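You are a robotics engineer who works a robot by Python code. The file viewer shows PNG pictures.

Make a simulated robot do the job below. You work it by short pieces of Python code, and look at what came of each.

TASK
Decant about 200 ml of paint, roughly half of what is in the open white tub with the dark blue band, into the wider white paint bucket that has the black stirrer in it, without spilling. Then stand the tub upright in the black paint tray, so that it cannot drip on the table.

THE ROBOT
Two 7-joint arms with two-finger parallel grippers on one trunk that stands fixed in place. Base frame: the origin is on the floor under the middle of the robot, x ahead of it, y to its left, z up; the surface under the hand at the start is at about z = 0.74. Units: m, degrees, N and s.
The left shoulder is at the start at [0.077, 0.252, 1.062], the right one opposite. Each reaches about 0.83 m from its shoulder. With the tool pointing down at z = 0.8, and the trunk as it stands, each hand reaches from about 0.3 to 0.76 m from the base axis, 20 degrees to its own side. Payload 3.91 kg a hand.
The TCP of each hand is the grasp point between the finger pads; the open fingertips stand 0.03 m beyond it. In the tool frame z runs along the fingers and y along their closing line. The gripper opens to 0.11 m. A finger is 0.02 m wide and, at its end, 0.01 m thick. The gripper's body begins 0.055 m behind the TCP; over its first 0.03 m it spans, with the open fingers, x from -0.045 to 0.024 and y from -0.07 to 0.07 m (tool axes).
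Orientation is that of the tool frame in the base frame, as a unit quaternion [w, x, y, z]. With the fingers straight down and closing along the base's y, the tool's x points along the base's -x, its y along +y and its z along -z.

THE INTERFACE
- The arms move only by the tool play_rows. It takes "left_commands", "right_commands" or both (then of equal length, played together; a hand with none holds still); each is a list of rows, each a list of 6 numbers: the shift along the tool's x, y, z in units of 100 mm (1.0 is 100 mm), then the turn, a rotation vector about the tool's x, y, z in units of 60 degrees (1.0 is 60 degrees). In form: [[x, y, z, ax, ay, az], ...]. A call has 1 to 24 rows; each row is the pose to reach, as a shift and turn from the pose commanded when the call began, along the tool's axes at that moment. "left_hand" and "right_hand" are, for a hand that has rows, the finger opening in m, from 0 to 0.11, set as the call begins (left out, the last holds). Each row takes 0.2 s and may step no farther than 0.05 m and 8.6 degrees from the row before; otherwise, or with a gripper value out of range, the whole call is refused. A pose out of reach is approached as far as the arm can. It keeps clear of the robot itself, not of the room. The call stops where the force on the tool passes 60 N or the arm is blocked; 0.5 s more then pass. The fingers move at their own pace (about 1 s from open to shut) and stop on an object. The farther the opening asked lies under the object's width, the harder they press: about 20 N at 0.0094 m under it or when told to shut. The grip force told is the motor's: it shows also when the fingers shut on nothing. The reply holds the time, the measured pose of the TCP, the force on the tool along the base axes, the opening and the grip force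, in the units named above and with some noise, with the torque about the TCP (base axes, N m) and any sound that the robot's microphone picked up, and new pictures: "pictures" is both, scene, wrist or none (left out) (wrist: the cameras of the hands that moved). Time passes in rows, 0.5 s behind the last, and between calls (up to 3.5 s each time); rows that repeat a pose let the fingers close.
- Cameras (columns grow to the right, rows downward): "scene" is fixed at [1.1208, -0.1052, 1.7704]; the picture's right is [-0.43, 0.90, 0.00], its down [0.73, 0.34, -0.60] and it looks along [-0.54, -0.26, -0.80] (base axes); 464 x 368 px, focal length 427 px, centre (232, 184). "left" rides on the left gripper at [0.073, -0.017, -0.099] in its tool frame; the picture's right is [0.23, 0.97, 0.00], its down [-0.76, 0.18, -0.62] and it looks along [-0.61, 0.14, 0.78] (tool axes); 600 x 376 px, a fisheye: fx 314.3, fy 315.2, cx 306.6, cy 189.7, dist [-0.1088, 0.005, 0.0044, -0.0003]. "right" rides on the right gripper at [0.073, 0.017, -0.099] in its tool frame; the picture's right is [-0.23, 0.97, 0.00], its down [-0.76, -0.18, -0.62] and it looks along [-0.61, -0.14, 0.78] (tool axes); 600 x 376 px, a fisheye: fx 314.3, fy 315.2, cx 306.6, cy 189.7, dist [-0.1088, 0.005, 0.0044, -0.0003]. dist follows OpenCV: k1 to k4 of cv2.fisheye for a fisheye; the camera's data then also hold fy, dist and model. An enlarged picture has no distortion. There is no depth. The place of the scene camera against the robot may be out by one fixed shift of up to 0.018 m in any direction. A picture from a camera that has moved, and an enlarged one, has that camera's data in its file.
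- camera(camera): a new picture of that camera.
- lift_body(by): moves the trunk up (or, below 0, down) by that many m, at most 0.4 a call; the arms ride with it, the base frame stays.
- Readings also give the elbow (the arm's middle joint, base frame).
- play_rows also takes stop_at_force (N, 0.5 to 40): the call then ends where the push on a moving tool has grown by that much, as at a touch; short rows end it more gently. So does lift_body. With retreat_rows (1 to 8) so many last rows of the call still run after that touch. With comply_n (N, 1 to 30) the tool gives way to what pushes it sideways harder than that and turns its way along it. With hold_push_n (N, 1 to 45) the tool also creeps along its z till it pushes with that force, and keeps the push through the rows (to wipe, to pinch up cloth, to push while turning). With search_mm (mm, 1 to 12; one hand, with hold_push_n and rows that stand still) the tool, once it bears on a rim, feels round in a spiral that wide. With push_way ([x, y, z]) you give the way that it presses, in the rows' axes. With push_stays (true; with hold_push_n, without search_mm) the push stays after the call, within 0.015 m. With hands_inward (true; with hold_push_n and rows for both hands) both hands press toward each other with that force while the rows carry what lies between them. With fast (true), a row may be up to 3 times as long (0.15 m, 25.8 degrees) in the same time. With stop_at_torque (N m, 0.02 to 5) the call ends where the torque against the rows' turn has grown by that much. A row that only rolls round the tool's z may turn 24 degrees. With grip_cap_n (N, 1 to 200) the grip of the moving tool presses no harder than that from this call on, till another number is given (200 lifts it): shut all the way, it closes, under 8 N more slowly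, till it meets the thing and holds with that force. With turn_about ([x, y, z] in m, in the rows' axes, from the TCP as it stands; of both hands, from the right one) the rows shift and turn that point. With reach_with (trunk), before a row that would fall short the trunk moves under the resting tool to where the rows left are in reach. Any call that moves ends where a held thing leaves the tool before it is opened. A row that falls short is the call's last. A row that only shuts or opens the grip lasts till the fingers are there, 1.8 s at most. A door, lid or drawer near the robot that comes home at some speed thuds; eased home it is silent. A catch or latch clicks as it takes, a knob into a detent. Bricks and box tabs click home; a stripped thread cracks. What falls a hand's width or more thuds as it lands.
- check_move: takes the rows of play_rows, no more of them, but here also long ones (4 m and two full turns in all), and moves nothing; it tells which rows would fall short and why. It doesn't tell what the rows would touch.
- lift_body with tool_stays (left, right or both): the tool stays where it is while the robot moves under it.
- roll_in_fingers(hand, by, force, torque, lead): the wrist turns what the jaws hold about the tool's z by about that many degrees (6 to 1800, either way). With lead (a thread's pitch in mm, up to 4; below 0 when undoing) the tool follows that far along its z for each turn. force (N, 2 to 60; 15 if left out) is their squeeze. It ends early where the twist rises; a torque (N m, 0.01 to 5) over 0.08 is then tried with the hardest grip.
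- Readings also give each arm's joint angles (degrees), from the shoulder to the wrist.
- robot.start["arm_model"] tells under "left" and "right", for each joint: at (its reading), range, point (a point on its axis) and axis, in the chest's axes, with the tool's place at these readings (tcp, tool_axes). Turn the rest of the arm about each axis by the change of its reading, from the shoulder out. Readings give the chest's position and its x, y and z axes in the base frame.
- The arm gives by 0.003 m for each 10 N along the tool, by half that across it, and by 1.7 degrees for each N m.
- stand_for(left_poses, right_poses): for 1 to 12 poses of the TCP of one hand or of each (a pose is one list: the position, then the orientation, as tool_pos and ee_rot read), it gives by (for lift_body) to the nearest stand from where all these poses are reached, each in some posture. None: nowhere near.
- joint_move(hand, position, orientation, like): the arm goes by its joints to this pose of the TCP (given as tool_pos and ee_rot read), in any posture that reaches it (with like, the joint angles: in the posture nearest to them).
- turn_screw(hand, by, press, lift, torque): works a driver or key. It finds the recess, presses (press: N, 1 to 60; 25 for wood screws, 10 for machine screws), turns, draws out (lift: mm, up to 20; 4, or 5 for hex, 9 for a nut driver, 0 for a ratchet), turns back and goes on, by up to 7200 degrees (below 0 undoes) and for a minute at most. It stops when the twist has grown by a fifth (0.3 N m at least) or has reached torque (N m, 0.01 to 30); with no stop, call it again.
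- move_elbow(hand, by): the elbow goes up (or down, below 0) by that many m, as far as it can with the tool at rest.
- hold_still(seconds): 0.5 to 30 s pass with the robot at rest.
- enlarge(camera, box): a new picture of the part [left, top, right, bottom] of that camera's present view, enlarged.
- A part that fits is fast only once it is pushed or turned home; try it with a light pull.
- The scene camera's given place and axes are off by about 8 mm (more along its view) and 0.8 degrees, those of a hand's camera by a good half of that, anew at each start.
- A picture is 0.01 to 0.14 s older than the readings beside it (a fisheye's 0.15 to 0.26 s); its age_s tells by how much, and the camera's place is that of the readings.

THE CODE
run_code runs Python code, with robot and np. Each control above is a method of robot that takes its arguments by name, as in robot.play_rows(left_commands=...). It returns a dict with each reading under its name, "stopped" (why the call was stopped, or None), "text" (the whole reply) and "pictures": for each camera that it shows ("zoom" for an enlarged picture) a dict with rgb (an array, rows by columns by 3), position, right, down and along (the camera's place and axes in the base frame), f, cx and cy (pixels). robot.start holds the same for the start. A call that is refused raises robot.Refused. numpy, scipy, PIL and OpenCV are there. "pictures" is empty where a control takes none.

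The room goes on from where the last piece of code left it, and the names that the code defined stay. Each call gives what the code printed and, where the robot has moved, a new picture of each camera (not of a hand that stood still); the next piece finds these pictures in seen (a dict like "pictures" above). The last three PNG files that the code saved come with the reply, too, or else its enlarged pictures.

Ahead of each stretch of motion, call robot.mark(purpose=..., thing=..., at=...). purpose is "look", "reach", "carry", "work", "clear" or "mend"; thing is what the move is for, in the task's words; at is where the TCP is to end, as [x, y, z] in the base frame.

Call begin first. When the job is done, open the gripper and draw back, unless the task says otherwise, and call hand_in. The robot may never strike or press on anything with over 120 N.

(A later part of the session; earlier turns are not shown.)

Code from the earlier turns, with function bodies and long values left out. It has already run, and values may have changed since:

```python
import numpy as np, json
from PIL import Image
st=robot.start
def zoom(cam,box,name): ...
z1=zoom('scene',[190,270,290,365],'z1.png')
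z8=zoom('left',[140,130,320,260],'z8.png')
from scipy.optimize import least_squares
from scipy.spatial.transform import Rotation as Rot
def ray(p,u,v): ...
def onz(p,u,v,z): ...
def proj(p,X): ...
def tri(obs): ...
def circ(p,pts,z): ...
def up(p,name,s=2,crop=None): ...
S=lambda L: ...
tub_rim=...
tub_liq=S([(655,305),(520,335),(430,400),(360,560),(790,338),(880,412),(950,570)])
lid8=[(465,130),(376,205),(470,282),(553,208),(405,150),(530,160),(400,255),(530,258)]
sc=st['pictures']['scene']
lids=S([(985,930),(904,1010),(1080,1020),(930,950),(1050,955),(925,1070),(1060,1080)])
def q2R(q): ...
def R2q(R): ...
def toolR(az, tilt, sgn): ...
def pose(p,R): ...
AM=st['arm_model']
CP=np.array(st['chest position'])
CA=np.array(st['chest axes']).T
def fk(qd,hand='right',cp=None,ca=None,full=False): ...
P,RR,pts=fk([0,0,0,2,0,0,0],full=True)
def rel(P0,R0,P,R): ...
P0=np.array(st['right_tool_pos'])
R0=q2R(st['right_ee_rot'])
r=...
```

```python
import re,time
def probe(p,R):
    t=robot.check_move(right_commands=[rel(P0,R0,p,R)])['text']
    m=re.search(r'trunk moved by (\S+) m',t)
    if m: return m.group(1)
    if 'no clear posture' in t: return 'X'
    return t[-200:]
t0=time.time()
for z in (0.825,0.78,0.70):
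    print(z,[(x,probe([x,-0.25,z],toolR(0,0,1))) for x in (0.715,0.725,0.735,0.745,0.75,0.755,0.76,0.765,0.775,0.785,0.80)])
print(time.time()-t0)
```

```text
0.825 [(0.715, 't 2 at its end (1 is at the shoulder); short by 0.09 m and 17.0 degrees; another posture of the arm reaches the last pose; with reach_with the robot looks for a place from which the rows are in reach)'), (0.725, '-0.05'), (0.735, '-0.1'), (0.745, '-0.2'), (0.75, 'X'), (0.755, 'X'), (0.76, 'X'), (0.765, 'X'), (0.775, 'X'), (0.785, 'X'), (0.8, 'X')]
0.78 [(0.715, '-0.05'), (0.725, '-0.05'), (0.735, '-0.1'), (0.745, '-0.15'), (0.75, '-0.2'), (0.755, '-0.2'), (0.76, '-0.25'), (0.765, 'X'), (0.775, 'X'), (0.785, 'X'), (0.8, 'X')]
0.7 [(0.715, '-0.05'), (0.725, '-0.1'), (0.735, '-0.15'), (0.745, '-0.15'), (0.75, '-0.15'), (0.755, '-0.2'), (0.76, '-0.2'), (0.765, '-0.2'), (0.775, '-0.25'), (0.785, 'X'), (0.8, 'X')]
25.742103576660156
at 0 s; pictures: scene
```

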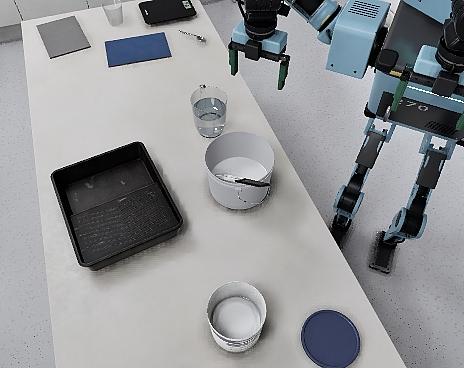

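```python
RNG=np.array(AM['right']['range'])
def ik(P,R,q0,cp,ca,w=0.002):
    mid=RNG.mean(1);half=(RNG[:,1]-RNG[:,0])/2
    def f(q):
        p,r=fk(q,'right',cp,ca)
        return np.r_[(p-P)*10,Rot.from_matrix(R.T@r).as_rotvec()*2,w*10*((q-mid)/half)**5,0.00002*(q-q0)]
    s=least_squares(f,np.clip(q0,RNG[:,0]+.1,RNG[:,1]-.1),bounds=(RNG[:,0],RNG[:,1]),x_scale=50,max_nfev=80)
    p,r=fk(s.x,'right',cp,ca)
    return s.x,np.linalg.norm(p-P),np.degrees(np.linalg.norm(Rot.from_matrix(R.T@r).as_rotvec()))
def chest(sh,pitch):
    ca=Rot.from_euler('y',pitch,degrees=True).as_matrix()
    return np.array(sh)-ca@np.array([0.02,-0.252,0]),ca
Z=np.array([0,0,1.])
def Lv(az): return np.array([np.cos(np.radians(az)),np.sin(np.radians(az)),0])
def axes(az,t):
    L=Lv(az);t=np.radians(t);return np.cos(t)*L-np.sin(t)*Z,np.sin(t)*L+np.cos(t)*Z
def tcp_from_lip(lip,az,t):
    l,u=axes(az,t);return np.array(lip)-0.129*l-0.025*u
cp,ca=chest([0.113,-0.251,0.913],42)
np.set_printoptions(precision=3,suppress=True,linewidth=160)
rng=np.random.default_rng(0)
def sols(P,R,cp,ca,n=8):
    out=[]
    for i in range(n):
        q0=np.array([rng.uniform(60,160),rng.uniform(0,80),rng.uniform(-100,100),60,rng.uniform(-150,150),rng.uniform(-100,100),rng.uniform(-150,150)])
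        q,e,a=ik(P,R,q0,cp,ca)
        if e<0.002 and a<1 and not any(np.abs(q-o).max()<25 for o in out): out.append(q)
    return out
for sgn in (-1,):
    print('grasp');[print(q.round(0)) for q in sols(np.array([0.746,-0.25,0.825]),toolR(0,-5,sgn),cp,ca)]
    for az in (-30,-60,-90):
        for t,zl in ((0,1.0),(68,0.91)):
            print('pour',az,t);[print(q.round(0),fk(q,'right',cp,ca,True)[2][3]) for q in sols(tcp_from_lip([0.42,-0.43,zl],az,t),toolR(az,t,sgn),cp,ca)]
    print('tray');[print(q.round(0)) for q in sols(np.array([0.52,-0.70,0.83]),toolR(-45,-2,sgn),cp,ca)]
```

```text
grasp
[143.  18. -95.  38. -84.  92. 110.]
[143. -18.  97.  38.  82.  92.  70.]
[143.  18. -94.  38.  95. -93. -70.]
pour -30 0
[ 70. 126.   8. 127. 139. -97. -26.] [ 0.047 -0.518  1.103]
[ 71. 132.   3. 127. -38.  93. 149.] [ 0.031 -0.496  1.125]
pour -30 68
pour -60 0
[ 46. 125.  31. 124. 138. -95.  14.] [ 0.124 -0.516  1.116]
pour -60 68
[ 107.   67.  -22.   93.  163. -115.   40.] [ 0.251 -0.554  0.879]
[ 118.   74.  -40.   93.  -13.  113. -148.] [ 0.227 -0.565  0.909]
[  35.  139.  -10.   93. -164. -114.  -31.] [ 0.174 -0.472  1.156]
[ 36. 131.  -2.  93.  12. 112. 159.] [ 0.166 -0.504  1.124]
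pour -90 0
[ 166.   61.  -83.  114.  122. -115.   61.] [ 0.267 -0.527  1.021]
[ 166.   61.  -83.  114.  -58.  115. -119.] [ 0.267 -0.527  1.02 ]
[  27.  127.   45.  114.  -47.   95. -134.] [ 0.191 -0.503  1.118]
pour -90 68
[  47.  136.  -17.  101. -158.  -89.  -15.] [ 0.12  -0.489  1.148]
[ 47. 137. -18. 101.  23.  89. 164.] [ 0.121 -0.486  1.15 ]
[  93.   77.  -10.  101.  -29.   93. -135.] [ 0.194 -0.574  0.885]
[ 90.  68.   1. 101. 144. -98.  54.] [ 0.227 -0.559  0.852]
tray
[ 145.   70.  -87.   48.   82. -103.  -68.]
[ 146.   24.   88.   48. -101.  -94. -118.]
[145.  70. -87.  48. -98. 103. 112.]
at 0 s; pictures: none, as the robot has not moved
```

```python
def chain(qd):
    m=AM['right'];R=np.eye(3);t=np.zeros(3);ax=[];pts=[]
    for i in range(7):
        a=np.array(m['axis'][i]);a/=np.linalg.norm(a);p=np.array(m['point'][i])
        ax.append(R@a);pts.append(R@p+t)
        Ri=Rot.from_rotvec(a*np.radians(qd[i]-m['at'][i])).as_matrix()
        t=R@(p-Ri@p)+t;R=R@Ri
    return np.array(ax),np.array(pts),R@np.array(m['tcp'])+t,R@np.array(m['tool_axes']).T
ax0,pt0,tcp0,RT0=chain(np.zeros(7));print(ax0,pt0,tcp0,RT0,sep='\n')
```

```text
[[ 0. -1.  0.]
 [-1.  0. -0.]
 [-0.  0. -1.]
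 [-0. -1. -0.]
 [ 0.  0. -1.]
 [ 0. -1.  0.]
 [ 0. -0. -1.]]
[[ 0.02  -0.182  0.   ]
 [ 0.02  -0.252  0.   ]
 [ 0.02  -0.252 -0.1  ]
 [ 0.05  -0.252 -0.333]
 [ 0.02  -0.252 -0.431]
 [ 0.02  -0.252 -0.64 ]
 [ 0.02  -0.252 -0.695]]
[ 0.02  -0.252 -0.83 ]
[[-1. -0.  0.]
 [-0.  1. -0.]
 [-0. -0. -1.]]
at 0 s; pictures: none, as the robot has not moved
```

```python
import warnings;warnings.filterwarnings('ignore')
SH=np.array([0.02,-0.252,0]);RT=np.diag([-1,1,-1.])
def Ry(a): return Rot.from_euler('y',a,degrees=True).as_matrix()
def wvec(q4): return np.array([0.03,0,-0.333])+Ry(-q4)@np.array([-0.03,0,-0.307])
Q4=np.linspace(11,144,400);D4=np.array([np.linalg.norm(wvec(a)) for a in Q4])
PS=np.arange(-180,180,4.)
def allik(P,R,cp,ca):
    Rc=ca.T@R;W=ca.T@(np.array(P)-0.19*R[:,2]-cp)-SH;d=np.linalg.norm(W)
    if d>D4[0] or d<D4[-1]: return None
    q4=np.interp(-d,-D4,Q4);w=wvec(q4);n=W/d
    # reference: elbow straight below the shoulder-wrist line
    dn=ca.T@np.array([0,0,-1.]);e=dn-n*(dn@n);e/=np.linalg.norm(e)
    wn=w/np.linalg.norm(w);e0=np.array([0.03,0,-0.333]);e0=e0-wn*(e0@wn);e0/=np.linalg.norm(e0)
    R_=np.c_[n,e,np.cross(n,e)]@np.c_[wn,e0,np.cross(wn,e0)].T
    Rs=Rot.from_rotvec(np.outer(np.radians(PS),n))*Rot.from_matrix(R_)
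    a=-Rs.as_euler('YXZ',degrees=True)
    Rw=(Rs*Rot.from_euler('y',-q4,degrees=True)).inv()*Rot.from_matrix(Rc@RT.T)
    b=-Rw.as_euler('ZYZ',degrees=True)
    wrap=lambda x:(x+180)%360-180
    a2=np.c_[wrap(a[:,0]+180),wrap(180-a[:,1]),wrap(a[:,2]+180)]
    b2=np.c_[wrap(b[:,0]+180),-b[:,1],wrap(b[:,2]+180)]
    el=cp+(ca@(SH+Rs.apply([0.03,0,-0.333])).T).T
    out={}
    for ka,A in (('n',a),('f',a2)):
        for kb,B in (('-',b),('+',b2)):
            out[ka+kb]=np.c_[A,np.full(len(PS),q4),B]
    return out,el
def marg(Q): return np.minimum(Q-RNG[:,0],RNG[:,1]-Q).min(-1)
def best(P,R,cp,ca,k):
    r=allik(P,R,cp,ca)
    if r is None: return 'far'
    o,el=r;m=marg(o[k]);m=np.where(PS>=0,m,-99);i=m.argmax();ok=PS[m>0]
    return f"m={m[i]:.0f} psi={PS[i]:.0f} [{ok.min() if len(ok) else None},{ok.max() if len(ok) else None}] q={o[k][i].round(0)} el={el[i].round(2)}"
o,el=allik(P0,R0,CP,CA);i=np.abs(o['f-']-np.array(AM['right']['at'])).sum(1).argmin();print(PS[i],o['f-'][i],el[i])
for name,(cp,ca) in (('by0',(CP,CA)),('by-.15',chest([0.113,-0.251,0.913],42))):
  print(name)
  for k in ('n-','n+'):
    print(k,'tray',best([0.50,-0.69,0.83],toolR(-45,-2,-1),cp,ca,k))
    print(k,'tray up',best([0.48,-0.67,0.91],toolR(-45,-2,-1),cp,ca,k))
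    for az in (-45,-60,-75,-90,-110):
        for t,zl in ((0,1.0),(40,0.96),(68,0.91)):
            print(k,az,t,best(tcp_from_lip([0.42,-0.43,zl],az,t),toolR(az,t,-1),cp,ca,k))
```

```text
-104.0 [ 36.894 121.457  19.071 110.262 128.261 -98.701  27.451] [ 0.09  -0.53   1.246]
by0
n- tray m=38 psi=108 [0.0,160.0] q=[ 126.   23.  107.   50. -104.  -77. -117.] el=[ 0.37 -0.41  1.07]
n- tray up m=33 psi=108 [44.0,164.0] q=[ 135.   16.  100.   63. -106.  -82. -123.] el=[ 0.38 -0.37  1.13]
n- -45 0 m=-10 psi=60 [None,None] q=[ 104.  -33.   47.  138. -105. -123. -148.] el=[ 0.36 -0.09  0.99]
n- -45 40 m=3 psi=128 [120.0,132.0] q=[ 165.  -20.  119.  112. -144. -103. -118.] el=[ 0.32 -0.16  1.27]
n- -45 68 m=-1 psi=164 [None,None] q=[ 168.   11.  146.   92. -161. -116.  -92.] el=[ 0.32 -0.33  1.28]
n- -60 0 m=-12 psi=56 [None,None] q=[ 100.  -35.   42.  134. -101. -127. -125.] el=[ 0.35 -0.08  0.97]
n- -60 40 m=3 psi=128 [120.0,132.0] q=[ 165.  -20.  118.  112. -135. -107. -104.] el=[ 0.32 -0.16  1.27]
n- -60 68 m=0 psi=164 [164.0,164.0] q=[ 170.   12.  143.   94. -149. -114.  -83.] el=[ 0.31 -0.34  1.28]
n- -75 0 m=-14 psi=56 [None,None] q=[  99.  -37.   42.  129.  -97. -127. -101.] el=[ 0.34 -0.07  0.98]
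n- -75 40 m=3 psi=128 [120.0,132.0] q=[ 165.  -20.  118.  112. -125. -108.  -90.] el=[ 0.32 -0.16  1.27]
n- -75 68 m=0 psi=156 [156.0,160.0] q=[ 168.    9.  136.   98. -134. -115.  -80.] el=[ 0.32 -0.32  1.28]
n- -90 0 m=-12 psi=132 [None,None] q=[ 180.  -35.  140.  122. -127.  -63.  -58.] el=[ 0.25 -0.08  1.29]
n- -90 40 m=3 psi=128 [120.0,132.0] q=[ 165.  -20.  118.  113. -115. -107.  -76.] el=[ 0.32 -0.16  1.27]
n- -90 68 m=2 psi=152 [152.0,156.0] q=[ 168.    7.  132.  103. -121. -113.  -75.] el=[ 0.32 -0.31  1.28]
n- -110 0 m=-7 psi=136 [None,None] q=[ 177.  -29.  142.  113. -130.  -62.  -31.] el=[ 0.27 -0.1   1.29]
n- -110 40 m=3 psi=128 [120.0,132.0] q=[ 165.  -20.  118.  113. -103. -102.  -58.] el=[ 0.32 -0.16  1.27]
n- -110 68 m=2 psi=144 [144.0,148.0] q=[ 165.    2.  125.  110. -103. -113.  -68.] el=[ 0.33 -0.29  1.28]
n+ tray m=38 psi=108 [16.0,160.0] q=[126.  23. 107.  50.  76.  77.  63.] el=[ 0.37 -0.41  1.07]
n+ tray up m=33 psi=108 [44.0,172.0] q=[135.  16. 100.  63.  74.  82.  57.] el=[ 0.38 -0.37  1.13]
n+ -45 0 m=-10 psi=60 [None,None] q=[104. -33.  47. 138.  75. 123.  32.] el=[ 0.36 -0.09  0.99]
n+ -45 40 m=3 psi=128 [120.0,132.0] q=[165. -20. 119. 112.  36. 103.  62.] el=[ 0.32 -0.16  1.27]
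n+ -45 68 m=-1 psi=164 [None,None] q=[168.  11. 146.  92.  19. 116.  88.] el=[ 0.32 -0.33  1.28]
n+ -60 0 m=-12 psi=56 [None,None] q=[100. -35.  42. 134.  79. 127.  55.] el=[ 0.35 -0.08  0.97]
n+ -60 40 m=3 psi=128 [120.0,132.0] q=[165. -20. 118. 112.  45. 107.  76.] el=[ 0.32 -0.16  1.27]
n+ -60 68 m=0 psi=164 [164.0,164.0] q=[170.  12. 143.  94.  31. 114.  97.] el=[ 0.31 -0.34  1.28]
n+ -75 0 m=-14 psi=56 [None,None] q=[ 99. -37.  42. 129.  83. 127.  79.] el=[ 0.34 -0.07  0.98]
n+ -75 40 m=3 psi=128 [120.0,132.0] q=[165. -20. 118. 112.  55. 108.  90.] el=[ 0.32 -0.16  1.27]
n+ -75 68 m=0 psi=156 [156.0,160.0] q=[168.   9. 136.  98.  46. 115. 100.] el=[ 0.32 -0.32  1.28]
n+ -90 0 m=-12 psi=132 [None,None] q=[180. -35. 140. 122.  53.  63. 122.] el=[ 0.25 -0.08  1.29]
n+ -90 40 m=3 psi=128 [120.0,132.0] q=[165. -20. 118. 113.  65. 107. 104.] el=[ 0.32 -0.16  1.27]
n+ -90 68 m=2 psi=152 [152.0,156.0] q=[168.   7. 132. 103.  59. 113. 105.] el=[ 0.32 -0.31  1.28]
n+ -110 0 m=-7 psi=136 [None,None] q=[177. -29. 142. 113.  50.  62. 149.] el=[ 0.27 -0.1   1.29]
n+ -110 40 m=3 psi=128 [120.0,132.0] q=[165. -20. 118. 113.  77. 102. 122.] el=[ 0.32 -0.16  1.27]
n+ -110 68 m=2 psi=144 [144.0,148.0] q=[165.   2. 125. 110.  77. 113. 112.] el=[ 0.33 -0.29  1.28]
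by-.15
n- tray m=23 psi=100 [56.0,148.0] q=[ 147.   20.   89.   58. -103.  -92. -124.] el=[ 0.41 -0.39  0.99]
n- tray up m=16 psi=100 [72.0,128.0] q=[ 154.   16.   83.   61. -107.  -99. -126.] el=[ 0.4  -0.37  1.03]
n- -45 0 m=-8 psi=68 [None,None] q=[ 143.  -31.   45.  126. -133. -121. -156.] el=[ 0.4  -0.1   0.99]
n- -45 40 m=-10 psi=116 [None,None] q=[ 177.  -24.   97.  103. -158. -125. -131.] el=[ 0.34 -0.14  1.14]
n- -45 68 m=-17 psi=0 [None,None] q=[ 106.   31.   14.   91.  166. -132.   85.] el=[ 0.38 -0.43  0.82]
n- -60 0 m=-11 psi=64 [None,None] q=[ 140.  -34.   44.  124. -129. -125. -135.] el=[ 0.39 -0.08  0.97]
n- -60 40 m=-15 psi=116 [None,None] q=[ 177.  -24.   97.  104. -148. -130. -114.] el=[ 0.34 -0.14  1.14]
n- -60 68 m=-15 psi=0 [None,None] q=[ 104.   34.   16.   93.  152. -130.   80.] el=[ 0.37 -0.44  0.81]
n- -75 0 m=-14 psi=64 [None,None] q=[ 139.  -37.   47.  119. -124. -126. -111.] el=[ 0.39 -0.07  0.97]
n- -75 40 m=-17 psi=116 [None,None] q=[ 177.  -24.   97.  104. -136. -132.  -94.] el=[ 0.34 -0.14  1.14]
n- -75 68 m=-11 psi=0 [None,None] q=[ 102.   36.   19.   97.  139. -126.   78.] el=[ 0.36 -0.45  0.81]
n- -90 0 m=-14 psi=64 [None,None] q=[ 139.  -37.   49.  114. -118. -128.  -88.] el=[ 0.39 -0.07  0.97]
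n- -90 40 m=-17 psi=116 [None,None] q=[ 177.  -24.   97.  104. -123. -132.  -75.] el=[ 0.34 -0.14  1.14]
n- -90 68 m=-6 psi=0 [None,None] q=[ 100.   38.   21.  101.  127. -121.   78.] el=[ 0.34 -0.46  0.8 ]
n- -110 0 m=-13 psi=68 [None,None] q=[ 142.  -36.   56.  105. -112. -125.  -59.] el=[ 0.39 -0.08  0.98]
n- -110 40 m=-11 psi=116 [None,None] q=[ 177.  -24.   96.  105. -109. -126.  -51.] el=[ 0.34 -0.14  1.14]
n- -110 68 m=-1 psi=0 [None,None] q=[  97.   40.   24.  108.  112. -116.   81.] el=[ 0.33 -0.47  0.79]
n+ tray m=23 psi=100 [56.0,148.0] q=[147.  20.  89.  58.  77.  92.  56.] el=[ 0.41 -0.39  0.99]
n+ tray up m=16 psi=100 [72.0,128.0] q=[154.  16.  83.  61.  73.  99.  54.] el=[ 0.4  -0.37  1.03]
n+ -45 0 m=-8 psi=68 [None,None] q=[143. -31.  45. 126.  47. 121.  24.] el=[ 0.4  -0.1   0.99]
n+ -45 40 m=-10 psi=116 [None,None] q=[177. -24.  97. 103.  22. 125.  49.] el=[ 0.34 -0.14  1.14]
n+ -45 68 m=-17 psi=0 [None,None] q=[106.  31.  14.  91. -14. 132. -95.] el=[ 0.38 -0.43  0.82]
n+ -60 0 m=-11 psi=64 [None,None] q=[140. -34.  44. 124.  51. 125.  45.] el=[ 0.39 -0.08  0.97]
n+ -60 40 m=-15 psi=116 [None,None] q=[177. -24.  97. 104.  32. 130.  66.] el=[ 0.34 -0.14  1.14]
n+ -60 68 m=-15 psi=0 [None,None] q=[ 104.   34.   16.   93.  -28.  130. -100.] el=[ 0.37 -0.44  0.81]
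n+ -75 0 m=-14 psi=64 [None,None] q=[139. -37.  47. 119.  56. 126.  69.] el=[ 0.39 -0.07  0.97]
n+ -75 40 m=-17 psi=116 [None,None] q=[177. -24.  97. 104.  44. 132.  86.] el=[ 0.34 -0.14  1.14]
n+ -75 68 m=-11 psi=0 [None,None] q=[ 102.   36.   19.   97.  -41.  126. -102.] el=[ 0.36 -0.45  0.81]
n+ -90 0 m=-14 psi=64 [None,None] q=[139. -37.  49. 114.  62. 128.  92.] el=[ 0.39 -0.07  0.97]
n+ -90 40 m=-17 psi=116 [None,None] q=[177. -24.  97. 104.  57. 132. 105.] el=[ 0.34 -0.14  1.14]
n+ -90 68 m=-6 psi=0 [None,None] q=[ 100.   38.   21.  101.  -53.  121. -102.] el=[ 0.34 -0.46  0.8 ]
n+ -110 0 m=-13 psi=68 [None,None] q=[142. -36.  56. 105.  68. 125. 121.] el=[ 0.39 -0.08  0.98]
n+ -110 40 m=-11 psi=116 [None,None] q=[177. -24.  96. 105.  71. 126. 129.] el=[ 0.34 -0.14  1.14]
n+ -110 68 m=-1 psi=0 [None,None] q=[ 97.  40.  24. 108. -68. 116. -99.] el=[ 0.33 -0.47  0.79]
at 0 s; pictures: none, as the robot has not moved
```

```python
def best(P,R,cp,ca,k):
    r=allik(P,R,cp,ca)
    if r is None: return 'far'
    o,el=r;m=marg(o[k]);m=np.where(PS<=20,m,-99);i=m.argmax();ok=PS[m>0]
    return f"m={m[i]:.0f} psi={PS[i]:.0f} [{ok.min() if len(ok) else None},{ok.max() if len(ok) else None}] q={o[k][i].round(0)} el={el[i].round(2)}"
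for name,(cp,ca) in (('by+.1',chest([0.055,-0.251,1.163],25)),('by0',(CP,CA)),('by-.15',chest([0.113,-0.251,0.913],42))):
  print(name)
  for k in ('n+',):
    print(k,'tray',best([0.50,-0.69,0.83],toolR(-45,-2,-1),cp,ca,k))
    print(k,'tray up',best([0.48,-0.67,0.91],toolR(-45,-2,-1),cp,ca,k))
    for az in (-60,-75,-90,-110,-135):
        for t,zl in ((0,1.0),(40,0.96),(68,0.91)):
            print(k,az,t,best(tcp_from_lip([0.42,-0.43,zl],az,t),toolR(az,t,-1),cp,ca,k))
```

```text
by+.1
n+ tray m=27 psi=-124 [-144.0,20.0] q=[ 106.   56. -118.   29.  -60.   67.  104.] el=[ 0.26 -0.51  1.12]
n+ tray up m=39 psi=-104 [-124.0,20.0] q=[ 117.   71. -107.   56.  -82.   76.  120.] el=[ 0.19 -0.56  1.16]
n+ -60 0 m=10 psi=-104 [-108.0,-64.0] q=[ 155.   70. -134.  134.  -85.   77. -152.] el=[ 0.17 -0.56  1.23]
n+ -60 40 m=6 psi=-64 [-76.0,-56.0] q=[  59.   66.  -19.  111.  -61.  107. -166.] el=[ 0.16 -0.55  1.06]
n+ -60 68 m=16 psi=-108 [-116.0,-88.0] q=[ 133.   72. -126.   88.  -20.   97.  156.] el=[ 0.18 -0.56  1.19]
n+ -75 0 m=16 psi=-104 [-116.0,-64.0] q=[ 146.   65. -125.  128.  -84.   77. -137.] el=[ 0.2  -0.54  1.23]
n+ -75 40 m=17 psi=-64 [-96.0,-44.0] q=[  58.   66.  -19.  111.  -64.   98. -155.] el=[ 0.16 -0.55  1.06]
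n+ -75 68 m=10 psi=-108 [-112.0,-44.0] q=[ 141.   76. -134.   92.  -16.   85.  162.] el=[ 0.16 -0.57  1.19]
n+ -90 0 m=23 psi=-104 [-120.0,-64.0] q=[ 141.   62. -120.  121.  -83.   78. -125.] el=[ 0.22 -0.53  1.23]
n+ -90 40 m=27 psi=-68 [-104.0,-36.0] q=[  61.   69.  -23.  112.  -67.   87. -145.] el=[ 0.15 -0.56  1.07]
n+ -90 68 m=16 psi=-48 [-104.0,-24.0] q=[  39.   53.    7.   97.  -57.   98. -156.] el=[ 0.13 -0.52  0.98]
n+ -110 0 m=33 psi=-100 [-124.0,-64.0] q=[ 131.   59. -110.  111.  -84.   82. -110.] el=[ 0.25 -0.52  1.21]
n+ -110 40 m=32 psi=-92 [-104.0,-28.0] q=[ 127.   80. -103.  112.  -61.   58. -136.] el=[ 0.14 -0.57  1.18]
n+ -110 68 m=28 psi=-40 [-88.0,-8.0] q=[  33.   46.   19.  105.  -70.   87. -144.] el=[ 0.11 -0.5   0.95]
n+ -135 0 m=33 psi=-100 [-124.0,-60.0] q=[ 129.   56. -108.   98.  -84.   82.  -95.] el=[ 0.26 -0.51  1.2 ]
n+ -135 40 m=31 psi=-92 [-104.0,-16.0] q=[ 128.   80. -103.  113.  -78.   50. -107.] el=[ 0.14 -0.57  1.18]
n+ -135 68 m=28 psi=-84 [-96.0,12.0] q=[  -6.   77.   26.  116.  -55.   33. -142.] el=[ 0.05 -0.58  1.1 ]
by0
n+ tray m=37 psi=-104 [-124.0,20.0] q=[ 128.   69. -110.   50.  -80.   78.  115.] el=[ 0.22 -0.55  1.07]
n+ tray up m=25 psi=-92 [-108.0,-44.0] q=[ 140.   76. -107.   63.  -87.   90.  122.] el=[ 0.18 -0.57  1.09]
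n+ -60 0 m=10 psi=-88 [-92.0,-72.0] q=[ 152.   75. -100.  134.  -72.   98. -150.] el=[ 0.18 -0.57  1.11]
n+ -60 40 m=10 psi=-72 [-84.0,-56.0] q=[ 101.   77.  -47.  112.  -44.  105. -162.] el=[ 0.17 -0.57  1.05]
n+ -60 68 m=4 psi=-68 [-100.0,-60.0] q=[  78.   71.  -29.   94.  -29.  111. -168.] el=[ 0.18 -0.56  1.  ]
n+ -75 0 m=15 psi=-92 [-96.0,-72.0] q=[ 153.   69. -104.  129.  -72.   95. -136.] el=[ 0.2  -0.55  1.13]
n+ -75 40 m=19 psi=-72 [-88.0,-48.0] q=[ 101.   77.  -46.  112.  -48.   96. -151.] el=[ 0.17 -0.57  1.05]
n+ -75 68 m=13 psi=-60 [-80.0,-36.0] q=[  62.   68.   -8.   98.  -36.  102. -157.] el=[ 0.17 -0.56  0.97]
n+ -90 0 m=20 psi=-92 [-104.0,-72.0] q=[ 148.   65. -100.  122.  -74.   95. -123.] el=[ 0.23 -0.54  1.13]
n+ -90 40 m=30 psi=-76 [-88.0,-40.0] q=[ 113.   79.  -60.  113.  -51.   85. -142.] el=[ 0.16 -0.57  1.06]
n+ -90 68 m=23 psi=-56 [-88.0,-20.0] q=[  51.   66.    6.  103.  -43.   92. -149.] el=[ 0.15 -0.56  0.95]
n+ -110 0 m=20 psi=-96 [-108.0,-72.0] q=[ 150.   61. -107.  113.  -74.   92. -109.] el=[ 0.25 -0.53  1.14]
n+ -110 40 m=31 psi=-80 [-88.0,-32.0] q=[ 131.   81.  -80.  113.  -58.   73. -126.] el=[ 0.16 -0.58  1.08]
n+ -110 68 m=34 psi=-56 [-84.0,-8.0] q=[  38.   66.   20.  110.  -53.   76. -138.] el=[ 0.12 -0.56  0.94]
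n+ -135 0 m=22 psi=-96 [-116.0,-72.0] q=[ 148.   58. -106.  101.  -76.   93.  -94.] el=[ 0.26 -0.52  1.14]
n+ -135 40 m=30 psi=-80 [-88.0,-24.0] q=[ 131.   81.  -80.  114.  -74.   67. -101.] el=[ 0.16 -0.58  1.08]
n+ -135 68 m=24 psi=-80 [-88.0,4.0] q=[ -25.   79.   67.  120.  -55.   41. -128.] el=[ 0.05 -0.58  1.03]
by-.15
n+ tray m=13 psi=-80 [-88.0,-56.0] q=[151.  75. -94.  58. -94. 102. 117.] el=[ 0.22 -0.57  0.95]
n+ tray up m=1 psi=-72 [-72.0,-72.0] q=[163.  75. -96.  61. -96. 114. 120.] el=[ 0.21 -0.56  0.97]
n+ -60 0 m=-2 psi=-76 [None,None] q=[ 171.   69.  -82.  124.  -50.  117. -144.] el=[ 0.22 -0.55  1.01]
n+ -60 40 m=3 psi=-68 [-68.0,-64.0] q=[ 164.   74.  -80.  104.  -25.  112. -150.] el=[ 0.21 -0.56  0.98]
n+ -60 68 m=4 psi=-76 [-76.0,-52.0] q=[ 164.   78.  -96.   93.   -7.  111. -161.] el=[ 0.2  -0.57  0.96]
n+ -75 0 m=-0 psi=-80 [None,None] q=[ 170.   64.  -84.  119.  -54.  115. -131.] el=[ 0.25 -0.54  1.02]
n+ -75 40 m=9 psi=-64 [-68.0,-48.0] q=[ 154.   73.  -68.  104.  -32.  106. -138.] el=[ 0.22 -0.56  0.97]
n+ -75 68 m=15 psi=-68 [-72.0,-24.0] q=[ 138.   82.  -65.   97.  -15.  100. -151.] el=[ 0.19 -0.58  0.93]
n+ -90 0 m=-1 psi=-80 [None,None] q=[ 165.   61.  -82.  114.  -58.  116. -118.] el=[ 0.27 -0.53  1.02]
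n+ -90 40 m=16 psi=-64 [-68.0,-40.0] q=[ 154.   73.  -69.  104.  -39.   99. -128.] el=[ 0.22 -0.56  0.97]
n+ -90 68 m=27 psi=-68 [-68.0,-12.0] q=[ 139.   86.  -65.  101.  -20.   88. -145.] el=[ 0.16 -0.58  0.93]
n+ -110 0 m=2 psi=-84 [-84.0,-84.0] q=[ 167.   58.  -89.  105.  -62.  113. -106.] el=[ 0.28 -0.52  1.03]
n+ -110 40 m=20 psi=-60 [-68.0,-36.0] q=[ 145.   72.  -57.  105.  -52.   95. -111.] el=[ 0.23 -0.56  0.96]
n+ -110 68 m=36 psi=-64 [-68.0,-4.0] q=[  42.   87.   35.  108.  -33.   74. -132.] el=[ 0.14 -0.58  0.91]
n+ -135 0 m=1 psi=-84 [-84.0,-84.0] q=[165.  55. -91.  94. -68. 114. -91.] el=[ 0.29 -0.51  1.03]
n+ -135 40 m=23 psi=-60 [-68.0,-32.0] q=[145.  73. -57. 105. -68.  92. -93.] el=[ 0.23 -0.56  0.96]
n+ -135 68 m=27 psi=-64 [-72.0,0.0] q=[ -15.   84.   94.  117.  -53.   59. -109.] el=[ 0.11 -0.59  0.91]
at 0 s; pictures: none, as the robot has not moved
```

```python
Pa=np.array([0.68,-0.25,1.09]);Ra=toolR(0,-18,-1)
print(best(Pa,Ra,CP,CA,'n-'))
cpl,cal=chest([0.113,-0.251,0.913],42)
print(best(Pa-[0,0,0.15],Ra,cpl,cal,'n-'))
print(best([0.735,-0.25,0.89],toolR(0,-12,-1),cpl,cal,'n-'))
print(best([0.746,-0.25,0.825],toolR(0,-4,-1),cpl,cal,'n-'))
print(best([0.65,-0.27,0.86],toolR(-15,-4,-1),cpl,cal,'n-'))
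print(best([0.65,-0.27,1.01],toolR(-15,-4,-1),CP,CA,'n-'))
o,el=allik(Pa,Ra,CP,CA)
qs=np.array(AM['right']['at'])
for psi in (-60,-76,-92):
    q1=o['n-'][list(PS).index(psi)];print(psi,q1.round(0))
    for s in np.linspace(0,1,7):
        p,r,pts=fk(qs+(q1-qs)*s,full=True);print('  ',p,r[:,2],pts[3])
```

```text
m=24 psi=-92 [-140.0,-44.0] q=[144.  29. -92.  61.  93. -91. -58.] el=[ 0.36 -0.39  1.18]
m=18 psi=-84 [-112.0,-56.0] q=[150.  35. -83.  73.  88. -97. -51.] el=[ 0.39 -0.42  1.01]
m=21 psi=-92 [-144.0,-36.0] q=[149.  24. -92.  50.  93. -92. -64.] el=[ 0.42 -0.36  1.  ]
m=24 psi=-104 [-144.0,20.0] q=[ 146.   16. -105.   35.  105.  -91.  -72.] el=[ 0.43 -0.32  0.98]
m=19 psi=-96 [-124.0,-68.0] q=[151.  38. -98.  76. 101. -95. -37.] el=[ 0.38 -0.43  1.  ]
m=24 psi=-104 [-140.0,-60.0] q=[ 144.   31. -107.   63.  106.  -91.  -45.] el=[ 0.36 -0.4   1.17]
-60 [ 128.   25.  -57.   61.   65. -108.  -61.]
   [ 0.369 -0.411  1.122] [ 0.  0. -1.] [ 0.094 -0.532  1.242]
   [ 0.385 -0.498  1.1  ] [ 0.169  0.16  -0.973] [ 0.077 -0.572  1.155]
   [ 0.424 -0.538  1.046] [ 0.252  0.291 -0.923] [ 0.107 -0.584  1.07 ]
   [ 0.494 -0.519  0.996] [ 0.255  0.376 -0.891] [ 0.177 -0.566  1.014]
   [ 0.575 -0.449  0.983] [ 0.218  0.374 -0.901] [ 0.265 -0.521  1.002]
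   [ 0.643 -0.351  1.016] [ 0.213  0.249 -0.945] [ 0.342 -0.452  1.038]
   [ 0.68 -0.25  1.09] [ 0.309  0.    -0.951] [ 0.386 -0.368  1.109]
-76 [ 136.   28.  -74.   61.   79. -100.  -59.]
   [ 0.369 -0.411  1.122] [ 0.  0. -1.] [ 0.094 -0.532  1.242]
   [ 0.384 -0.494  1.095] [ 0.156  0.198 -0.968] [ 0.074 -0.572  1.157]
   [ 0.426 -0.526  1.038] [ 0.23   0.356 -0.906] [ 0.105 -0.584  1.074]
   [ 0.497 -0.498  0.99 ] [ 0.222  0.45  -0.865] [ 0.176 -0.568  1.022]
   [ 0.577 -0.424  0.979] [ 0.179  0.437 -0.882] [ 0.262 -0.525  1.018]
   [ 0.642 -0.332  1.014] [ 0.184  0.285 -0.941] [ 0.337 -0.461  1.063]
   [ 0.68 -0.25  1.09] [ 0.309  0.    -0.951] [ 0.374 -0.382  1.141]
-92 [144.  29. -92.  61.  93. -91. -58.]
   [ 0.369 -0.411  1.122] [ 0.  0. -1.] [ 0.094 -0.532  1.242]
   [ 0.384 -0.49   1.089] [ 0.146  0.242 -0.959] [ 0.072 -0.572  1.156]
   [ 0.428 -0.513  1.028] [ 0.211  0.43  -0.878] [ 0.104 -0.584  1.074]
   [ 0.502 -0.473  0.981] [ 0.188  0.531 -0.826] [ 0.178 -0.567  1.027]
   [ 0.58  -0.392  0.973] [ 0.134  0.505 -0.853] [ 0.265 -0.525  1.033]
   [ 0.641 -0.308  1.009] [ 0.151  0.323 -0.934] [ 0.334 -0.462  1.089]
   [ 0.68 -0.25  1.09] [ 0.309  0.    -0.951] [ 0.361 -0.386  1.176]
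at 0 s; pictures: none, as the robot has not moved
```

```python
robot.mark(purpose='reach',thing='open white tub with the dark blue band',at=[0.746,-0.25,0.825])
Pa=np.array([0.68,-0.25,1.10])
o,el=allik(Pa,Ra,CP,CA);like=o['n-'][list(PS).index(-88)]
try:
    r=robot.joint_move(hand='right',position=[float(a) for a in Pa],orientation=R2q(Ra),like=[float(a) for a in like])
    print(r['text'])
except robot.Refused as e: print('refused',e)
```

```text
t: 5.0
left_tool_pos: [0.43, -0.037, 1.2113]
left_ee_rot: [0.0, -0.001, 1.0, 0.0]
left_contact_force: [-0.1, -0.1, 0.0]
left_torque: [0.0, -0.01, 0.01]
left_finger_gap: 0.1098
left_gripper_force: 0.2
left_joint angles: [159.1, 0.7, -79.2, 66.7, -57.9, 112.5, -103.8]
left_elbow: [0.3407, 0.2268, 1.2685]
right_tool_pos: [0.6808, -0.2488, 1.1002]
right_ee_rot: [0.111, -0.698, 0.699, -0.109]
right_contact_force: [0.1, 0.3, -0.3]
right_torque: [-0.02, -0.01, 0.02]
right_finger_gap: 0.1103
right_gripper_force: 0.0
right_joint angles: [141.1, 28.0, -84.4, 59.0, 87.9, -95.6, -59.1]
right_elbow: [0.3678, -0.3814, 1.1665]
trunk travel left (down, up): [-0.325, 0.189]
chest position: [0.0605, -0.0009, 1.0747]
chest axes: [[0.8468, 0.0, -0.5318], [0.0, 1.0, -0.0001], [0.5318, 0.0001, 0.8468]]
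at 5 s; pictures: scene, right
```

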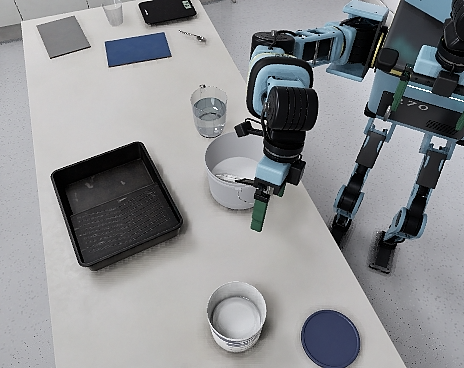

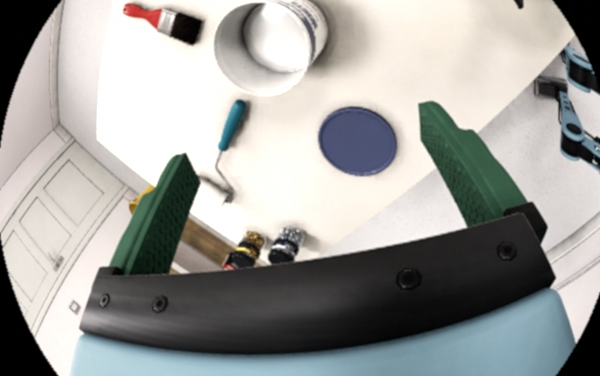

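```python
rA=r
zA=zoom('right',[200,0,345,110],'zA.png')
zAl=zoom('right',[300,90,420,190],'zAl.png')
zAs=zoom('scene',[225,150,315,240],'zAs.png')
```

```text
zA.png (600, 600, 3) {'position': array([ 0.635, -0.323,  1.188]), 'right': array([-0.926,  0.227, -0.301]), 'down': array([-0.025,  0.759,  0.65 ]), 'along': array([ 0.376,  0.61 , -0.698]), 'f': 1017.4, 'cx': 448.5, 'cy': 831.0, 'age_s': 0.219}
zAl.png (600, 600, 3) {'position': array([ 0.635, -0.323,  1.188]), 'right': array([-0.926,  0.227, -0.301]), 'down': array([-0.025,  0.759,  0.65 ]), 'along': array([ 0.376,  0.61 , -0.698]), 'f': 1409.7, 'cx': 30.7, 'cy': 548.6, 'age_s': 0.219}
zAs.png (368, 464, 3) {'position': array([ 1.121, -0.105,  1.77 ]), 'right': array([-0.428,  0.904,  0.   ]), 'down': array([ 0.725,  0.344, -0.597]), 'along': array([-0.539, -0.255, -0.802]), 'f': 1746.6, 'cx': 76.6, 'cy': 139.0, 'age_s': 0.122}
at 5 s; pictures: zA.png, zAl.png, zAs.png
```

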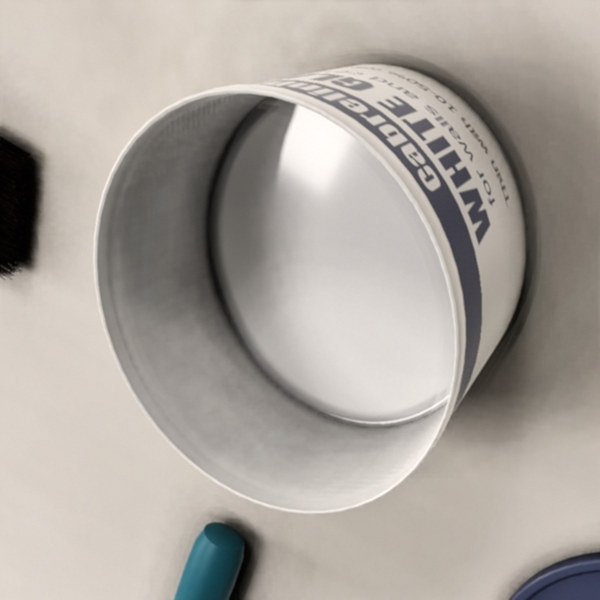

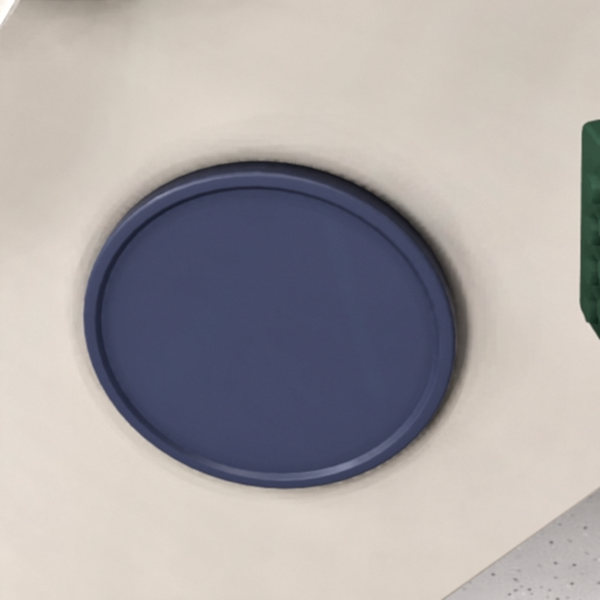

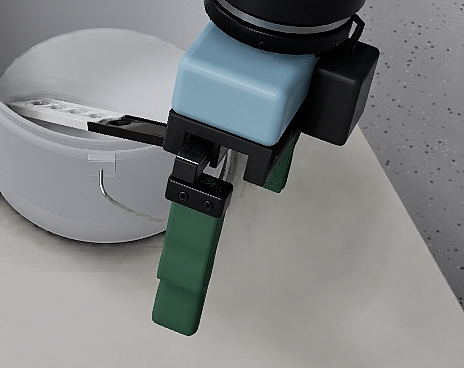

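```python
rimA=[(94,260),(108,180),(150,115),(235,85),(320,107),(400,176),(450,260),(463,340),(447,420),(400,486),(320,513),(230,488),(150,416),(108,330)]
baseA=[(400,66),(450,88),(497,145),(522,210),(525,260),(513,315)]
liqA=[(250,112),(220,170),(213,230),(232,305),(280,375),(330,412),(380,423),(425,412)]
for z in (0.735,0.74,0.745): print(z,'base',circ(zA,baseA,z))
for z in (0.84,0.845,0.85,0.855): print(z,'rim',circ(zA,rimA,z),circ(z1,tub_rim,z))
for z in (0.77,0.775,0.78,0.785): print(z,'liq',circ(zA,liqA,z),circ(z1,tub_liq,z))
lidA=[(84,315),(110,235),(240,170),(380,212),(454,335),(410,442),(285,488),(140,432)]
for z in (0.74,0.75): print(z,'lid',circ(zAl,lidA,z),circ(z8,lid8,z),circ(sc,lids,z))
PA=np.array(rA['right_tool_pos']);RA=q2R(rA['right_ee_rot'])
for x in (-0.01,0.01):
    for y in (-0.055,-0.065): print(x,y,proj(zAs,PA+RA@[x,y,0.03]))
```

```text
0.735 base (array([ 0.828, -0.255,  0.062]), np.float64(0.0005))
0.74 base (array([ 0.826, -0.256,  0.061]), np.float64(0.0005))
0.745 base (array([ 0.824, -0.256,  0.061]), np.float64(0.0005))
0.84 rim (array([ 0.831, -0.253,  0.069]), np.float64(0.0008)) (array([ 0.806, -0.243,  0.066]), np.float64(0.0006))
0.845 rim (array([ 0.828, -0.254,  0.068]), np.float64(0.0008)) (array([ 0.808, -0.242,  0.066]), np.float64(0.0006))
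0.85 rim (array([ 0.826, -0.255,  0.067]), np.float64(0.0008)) (array([ 0.809, -0.242,  0.066]), np.float64(0.0006))
0.855 rim (array([ 0.823, -0.256,  0.066]), np.float64(0.0008)) (array([ 0.811, -0.241,  0.065]), np.float64(0.0006))
0.77 liq (array([ 0.825, -0.256,  0.062]), np.float64(0.0008)) (array([ 0.807, -0.242,  0.06 ]), np.float64(0.0005))
0.775 liq (array([ 0.823, -0.257,  0.062]), np.float64(0.0008)) (array([ 0.809, -0.242,  0.06 ]), np.float64(0.0005))
0.78 liq (array([ 0.821, -0.258,  0.061]), np.float64(0.0008)) (array([ 0.81 , -0.241,  0.06 ]), np.float64(0.0005))
0.785 liq (array([ 0.819, -0.258,  0.06 ]), np.float64(0.0008)) (array([ 0.812, -0.24 ,  0.059]), np.float64(0.0005))
0.74 lid (array([ 0.756, -0.038,  0.07 ]), np.float64(0.0003)) (array([ 0.749, -0.038,  0.068]), np.float64(0.002)) (array([ 0.74 , -0.027,  0.069]), np.float64(0.0026))
0.75 lid (array([ 0.753, -0.044,  0.068]), np.float64(0.0003)) (array([ 0.742, -0.039,  0.067]), np.float64(0.0019)) (array([ 0.744, -0.028,  0.068]), np.float64(0.0026))
-0.01 -0.055 [[168.231 331.145]]
-0.01 -0.065 [[159.941 344.389]]
0.01 -0.055 [[127.711 314.759]]
0.01 -0.065 [[119.083 327.756]]
at 5 s; pictures: none, as the robot has not moved
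```

```python
zf1=zoom('right',[150,135,220,205],'zf1.png')
zf2=zoom('right',[400,85,470,155],'zf2.png')
zL=zoom('scene',[370,60,464,135],'zL.png')
for x in (-0.01,0.01):
    for y in (-0.055,0.055): print(x,y,proj(zf1 if y<0 else zf2,PA+RA@[x,y,0.03]))
PL=np.array(rA['left_tool_pos']);RL=q2R(rA['left_ee_rot'])
for x in (-0.01,0.01):
    for y in (-0.065,-0.055,0.055): print('L',x,y,proj(zL,PL+RL@[x,y,0.03]))
```

```text
zf1.png (600, 600, 3) {'position': array([ 0.635, -0.323,  1.188]), 'right': array([-0.926,  0.227, -0.301]), 'down': array([-0.025,  0.759,  0.65 ]), 'along': array([ 0.376,  0.61 , -0.698]), 'f': 2092.7, 'cx': 1197.9, 'cy': 451.1, 'age_s': 0.219}
zf2.png (600, 600, 3) {'position': array([ 0.635, -0.323,  1.188]), 'right': array([-0.926,  0.227, -0.301]), 'down': array([-0.025,  0.759,  0.65 ]), 'along': array([ 0.376,  0.61 , -0.698]), 'f': 1857.1, 'cx': -578.5, 'cy': 783.3, 'age_s': 0.219}
zL.png (368, 464, 3) {'position': array([ 1.121, -0.105,  1.77 ]), 'right': array([-0.428,  0.904,  0.   ]), 'down': array([ 0.725,  0.344, -0.597]), 'along': array([-0.539, -0.255, -0.802]), 'f': 2095.9, 'cx': -674.3, 'cy': 608.4, 'age_s': 0.122}
-0.01 -0.055 [[535.863 406.756]]
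-0.01 0.055 [[140.061 494.328]]
0.01 -0.055 [[418.444 189.127]]
0.01 0.055 [[142.928 255.714]]
L -0.01 -0.065 [[ 60.777 255.83 ]]
L -0.01 -0.055 [[ 85.681 263.33 ]]
L -0.01 0.055 [[369.955 348.938]]
L 0.01 -0.065 [[ 72.464 224.496]]
L 0.01 -0.055 [[ 97.085 231.806]]
L 0.01 0.055 [[378.003 315.21 ]]
at 5 s; pictures: zf1.png, zf2.png, zL.png
```

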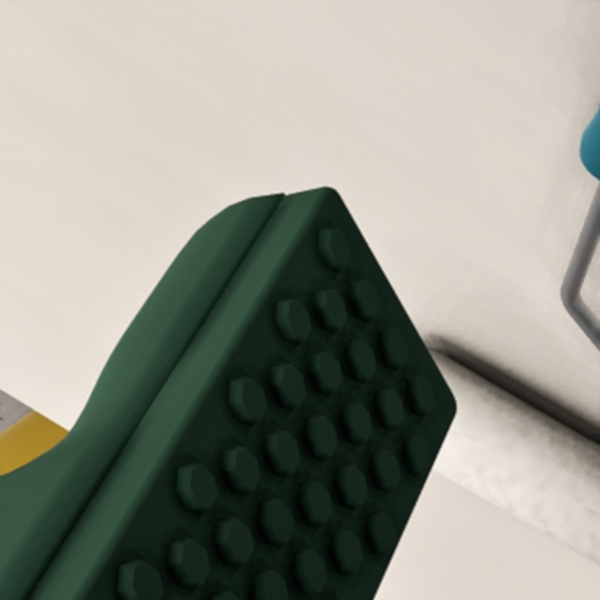

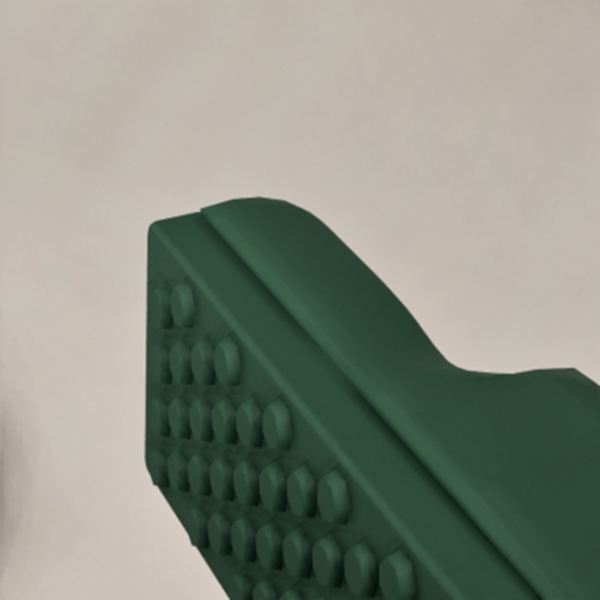

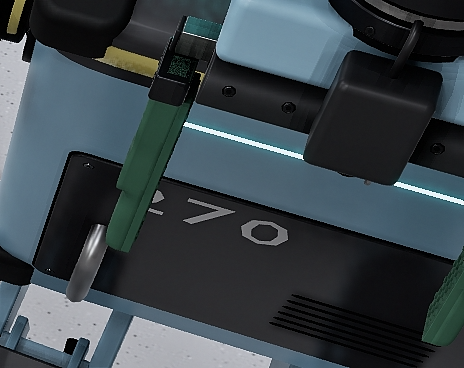

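```python
zj=zoom('scene',[170,75,250,145],'zj.png')
za=zoom('scene',[220,0,400,150],'za.png')
zw=zoom('scene',[45,135,175,240],'zw.png')
im=np.clip((zw['rgb']/255.)**0.5*330,0,255).astype(np.uint8);Image.fromarray(im).resize((1392,1104),Image.BICUBIC).save('zw.png')
up(zj,'zj.png',2);up(za,'za.png',2)
```

```text
zj.png (368, 464, 3) {'position': array([ 1.121, -0.105,  1.77 ]), 'right': array([-0.428,  0.904,  0.   ]), 'down': array([ 0.725,  0.344, -0.597]), 'along': array([-0.539, -0.255, -0.802]), 'f': 2245.6, 'cx': 347.7, 'cy': 573.0, 'age_s': 0.122}
za.png (368, 464, 3) {'position': array([ 1.121, -0.105,  1.77 ]), 'right': array([-0.428,  0.904,  0.   ]), 'down': array([ 0.725,  0.344, -0.597]), 'along': array([-0.539, -0.255, -0.802]), 'f': 1047.9, 'cx': 40.6, 'cy': 451.4, 'age_s': 0.122}
zw.png (368, 464, 3) {'position': array([ 1.121, -0.105,  1.77 ]), 'right': array([-0.428,  0.904,  0.   ]), 'down': array([ 0.725,  0.344, -0.597]), 'along': array([-0.539, -0.255, -0.802]), 'f': 1497.1, 'cx': 659.6, 'cy': 171.7, 'age_s': 0.122}
at 5 s; pictures: zw.png, zj.png, za.png
```

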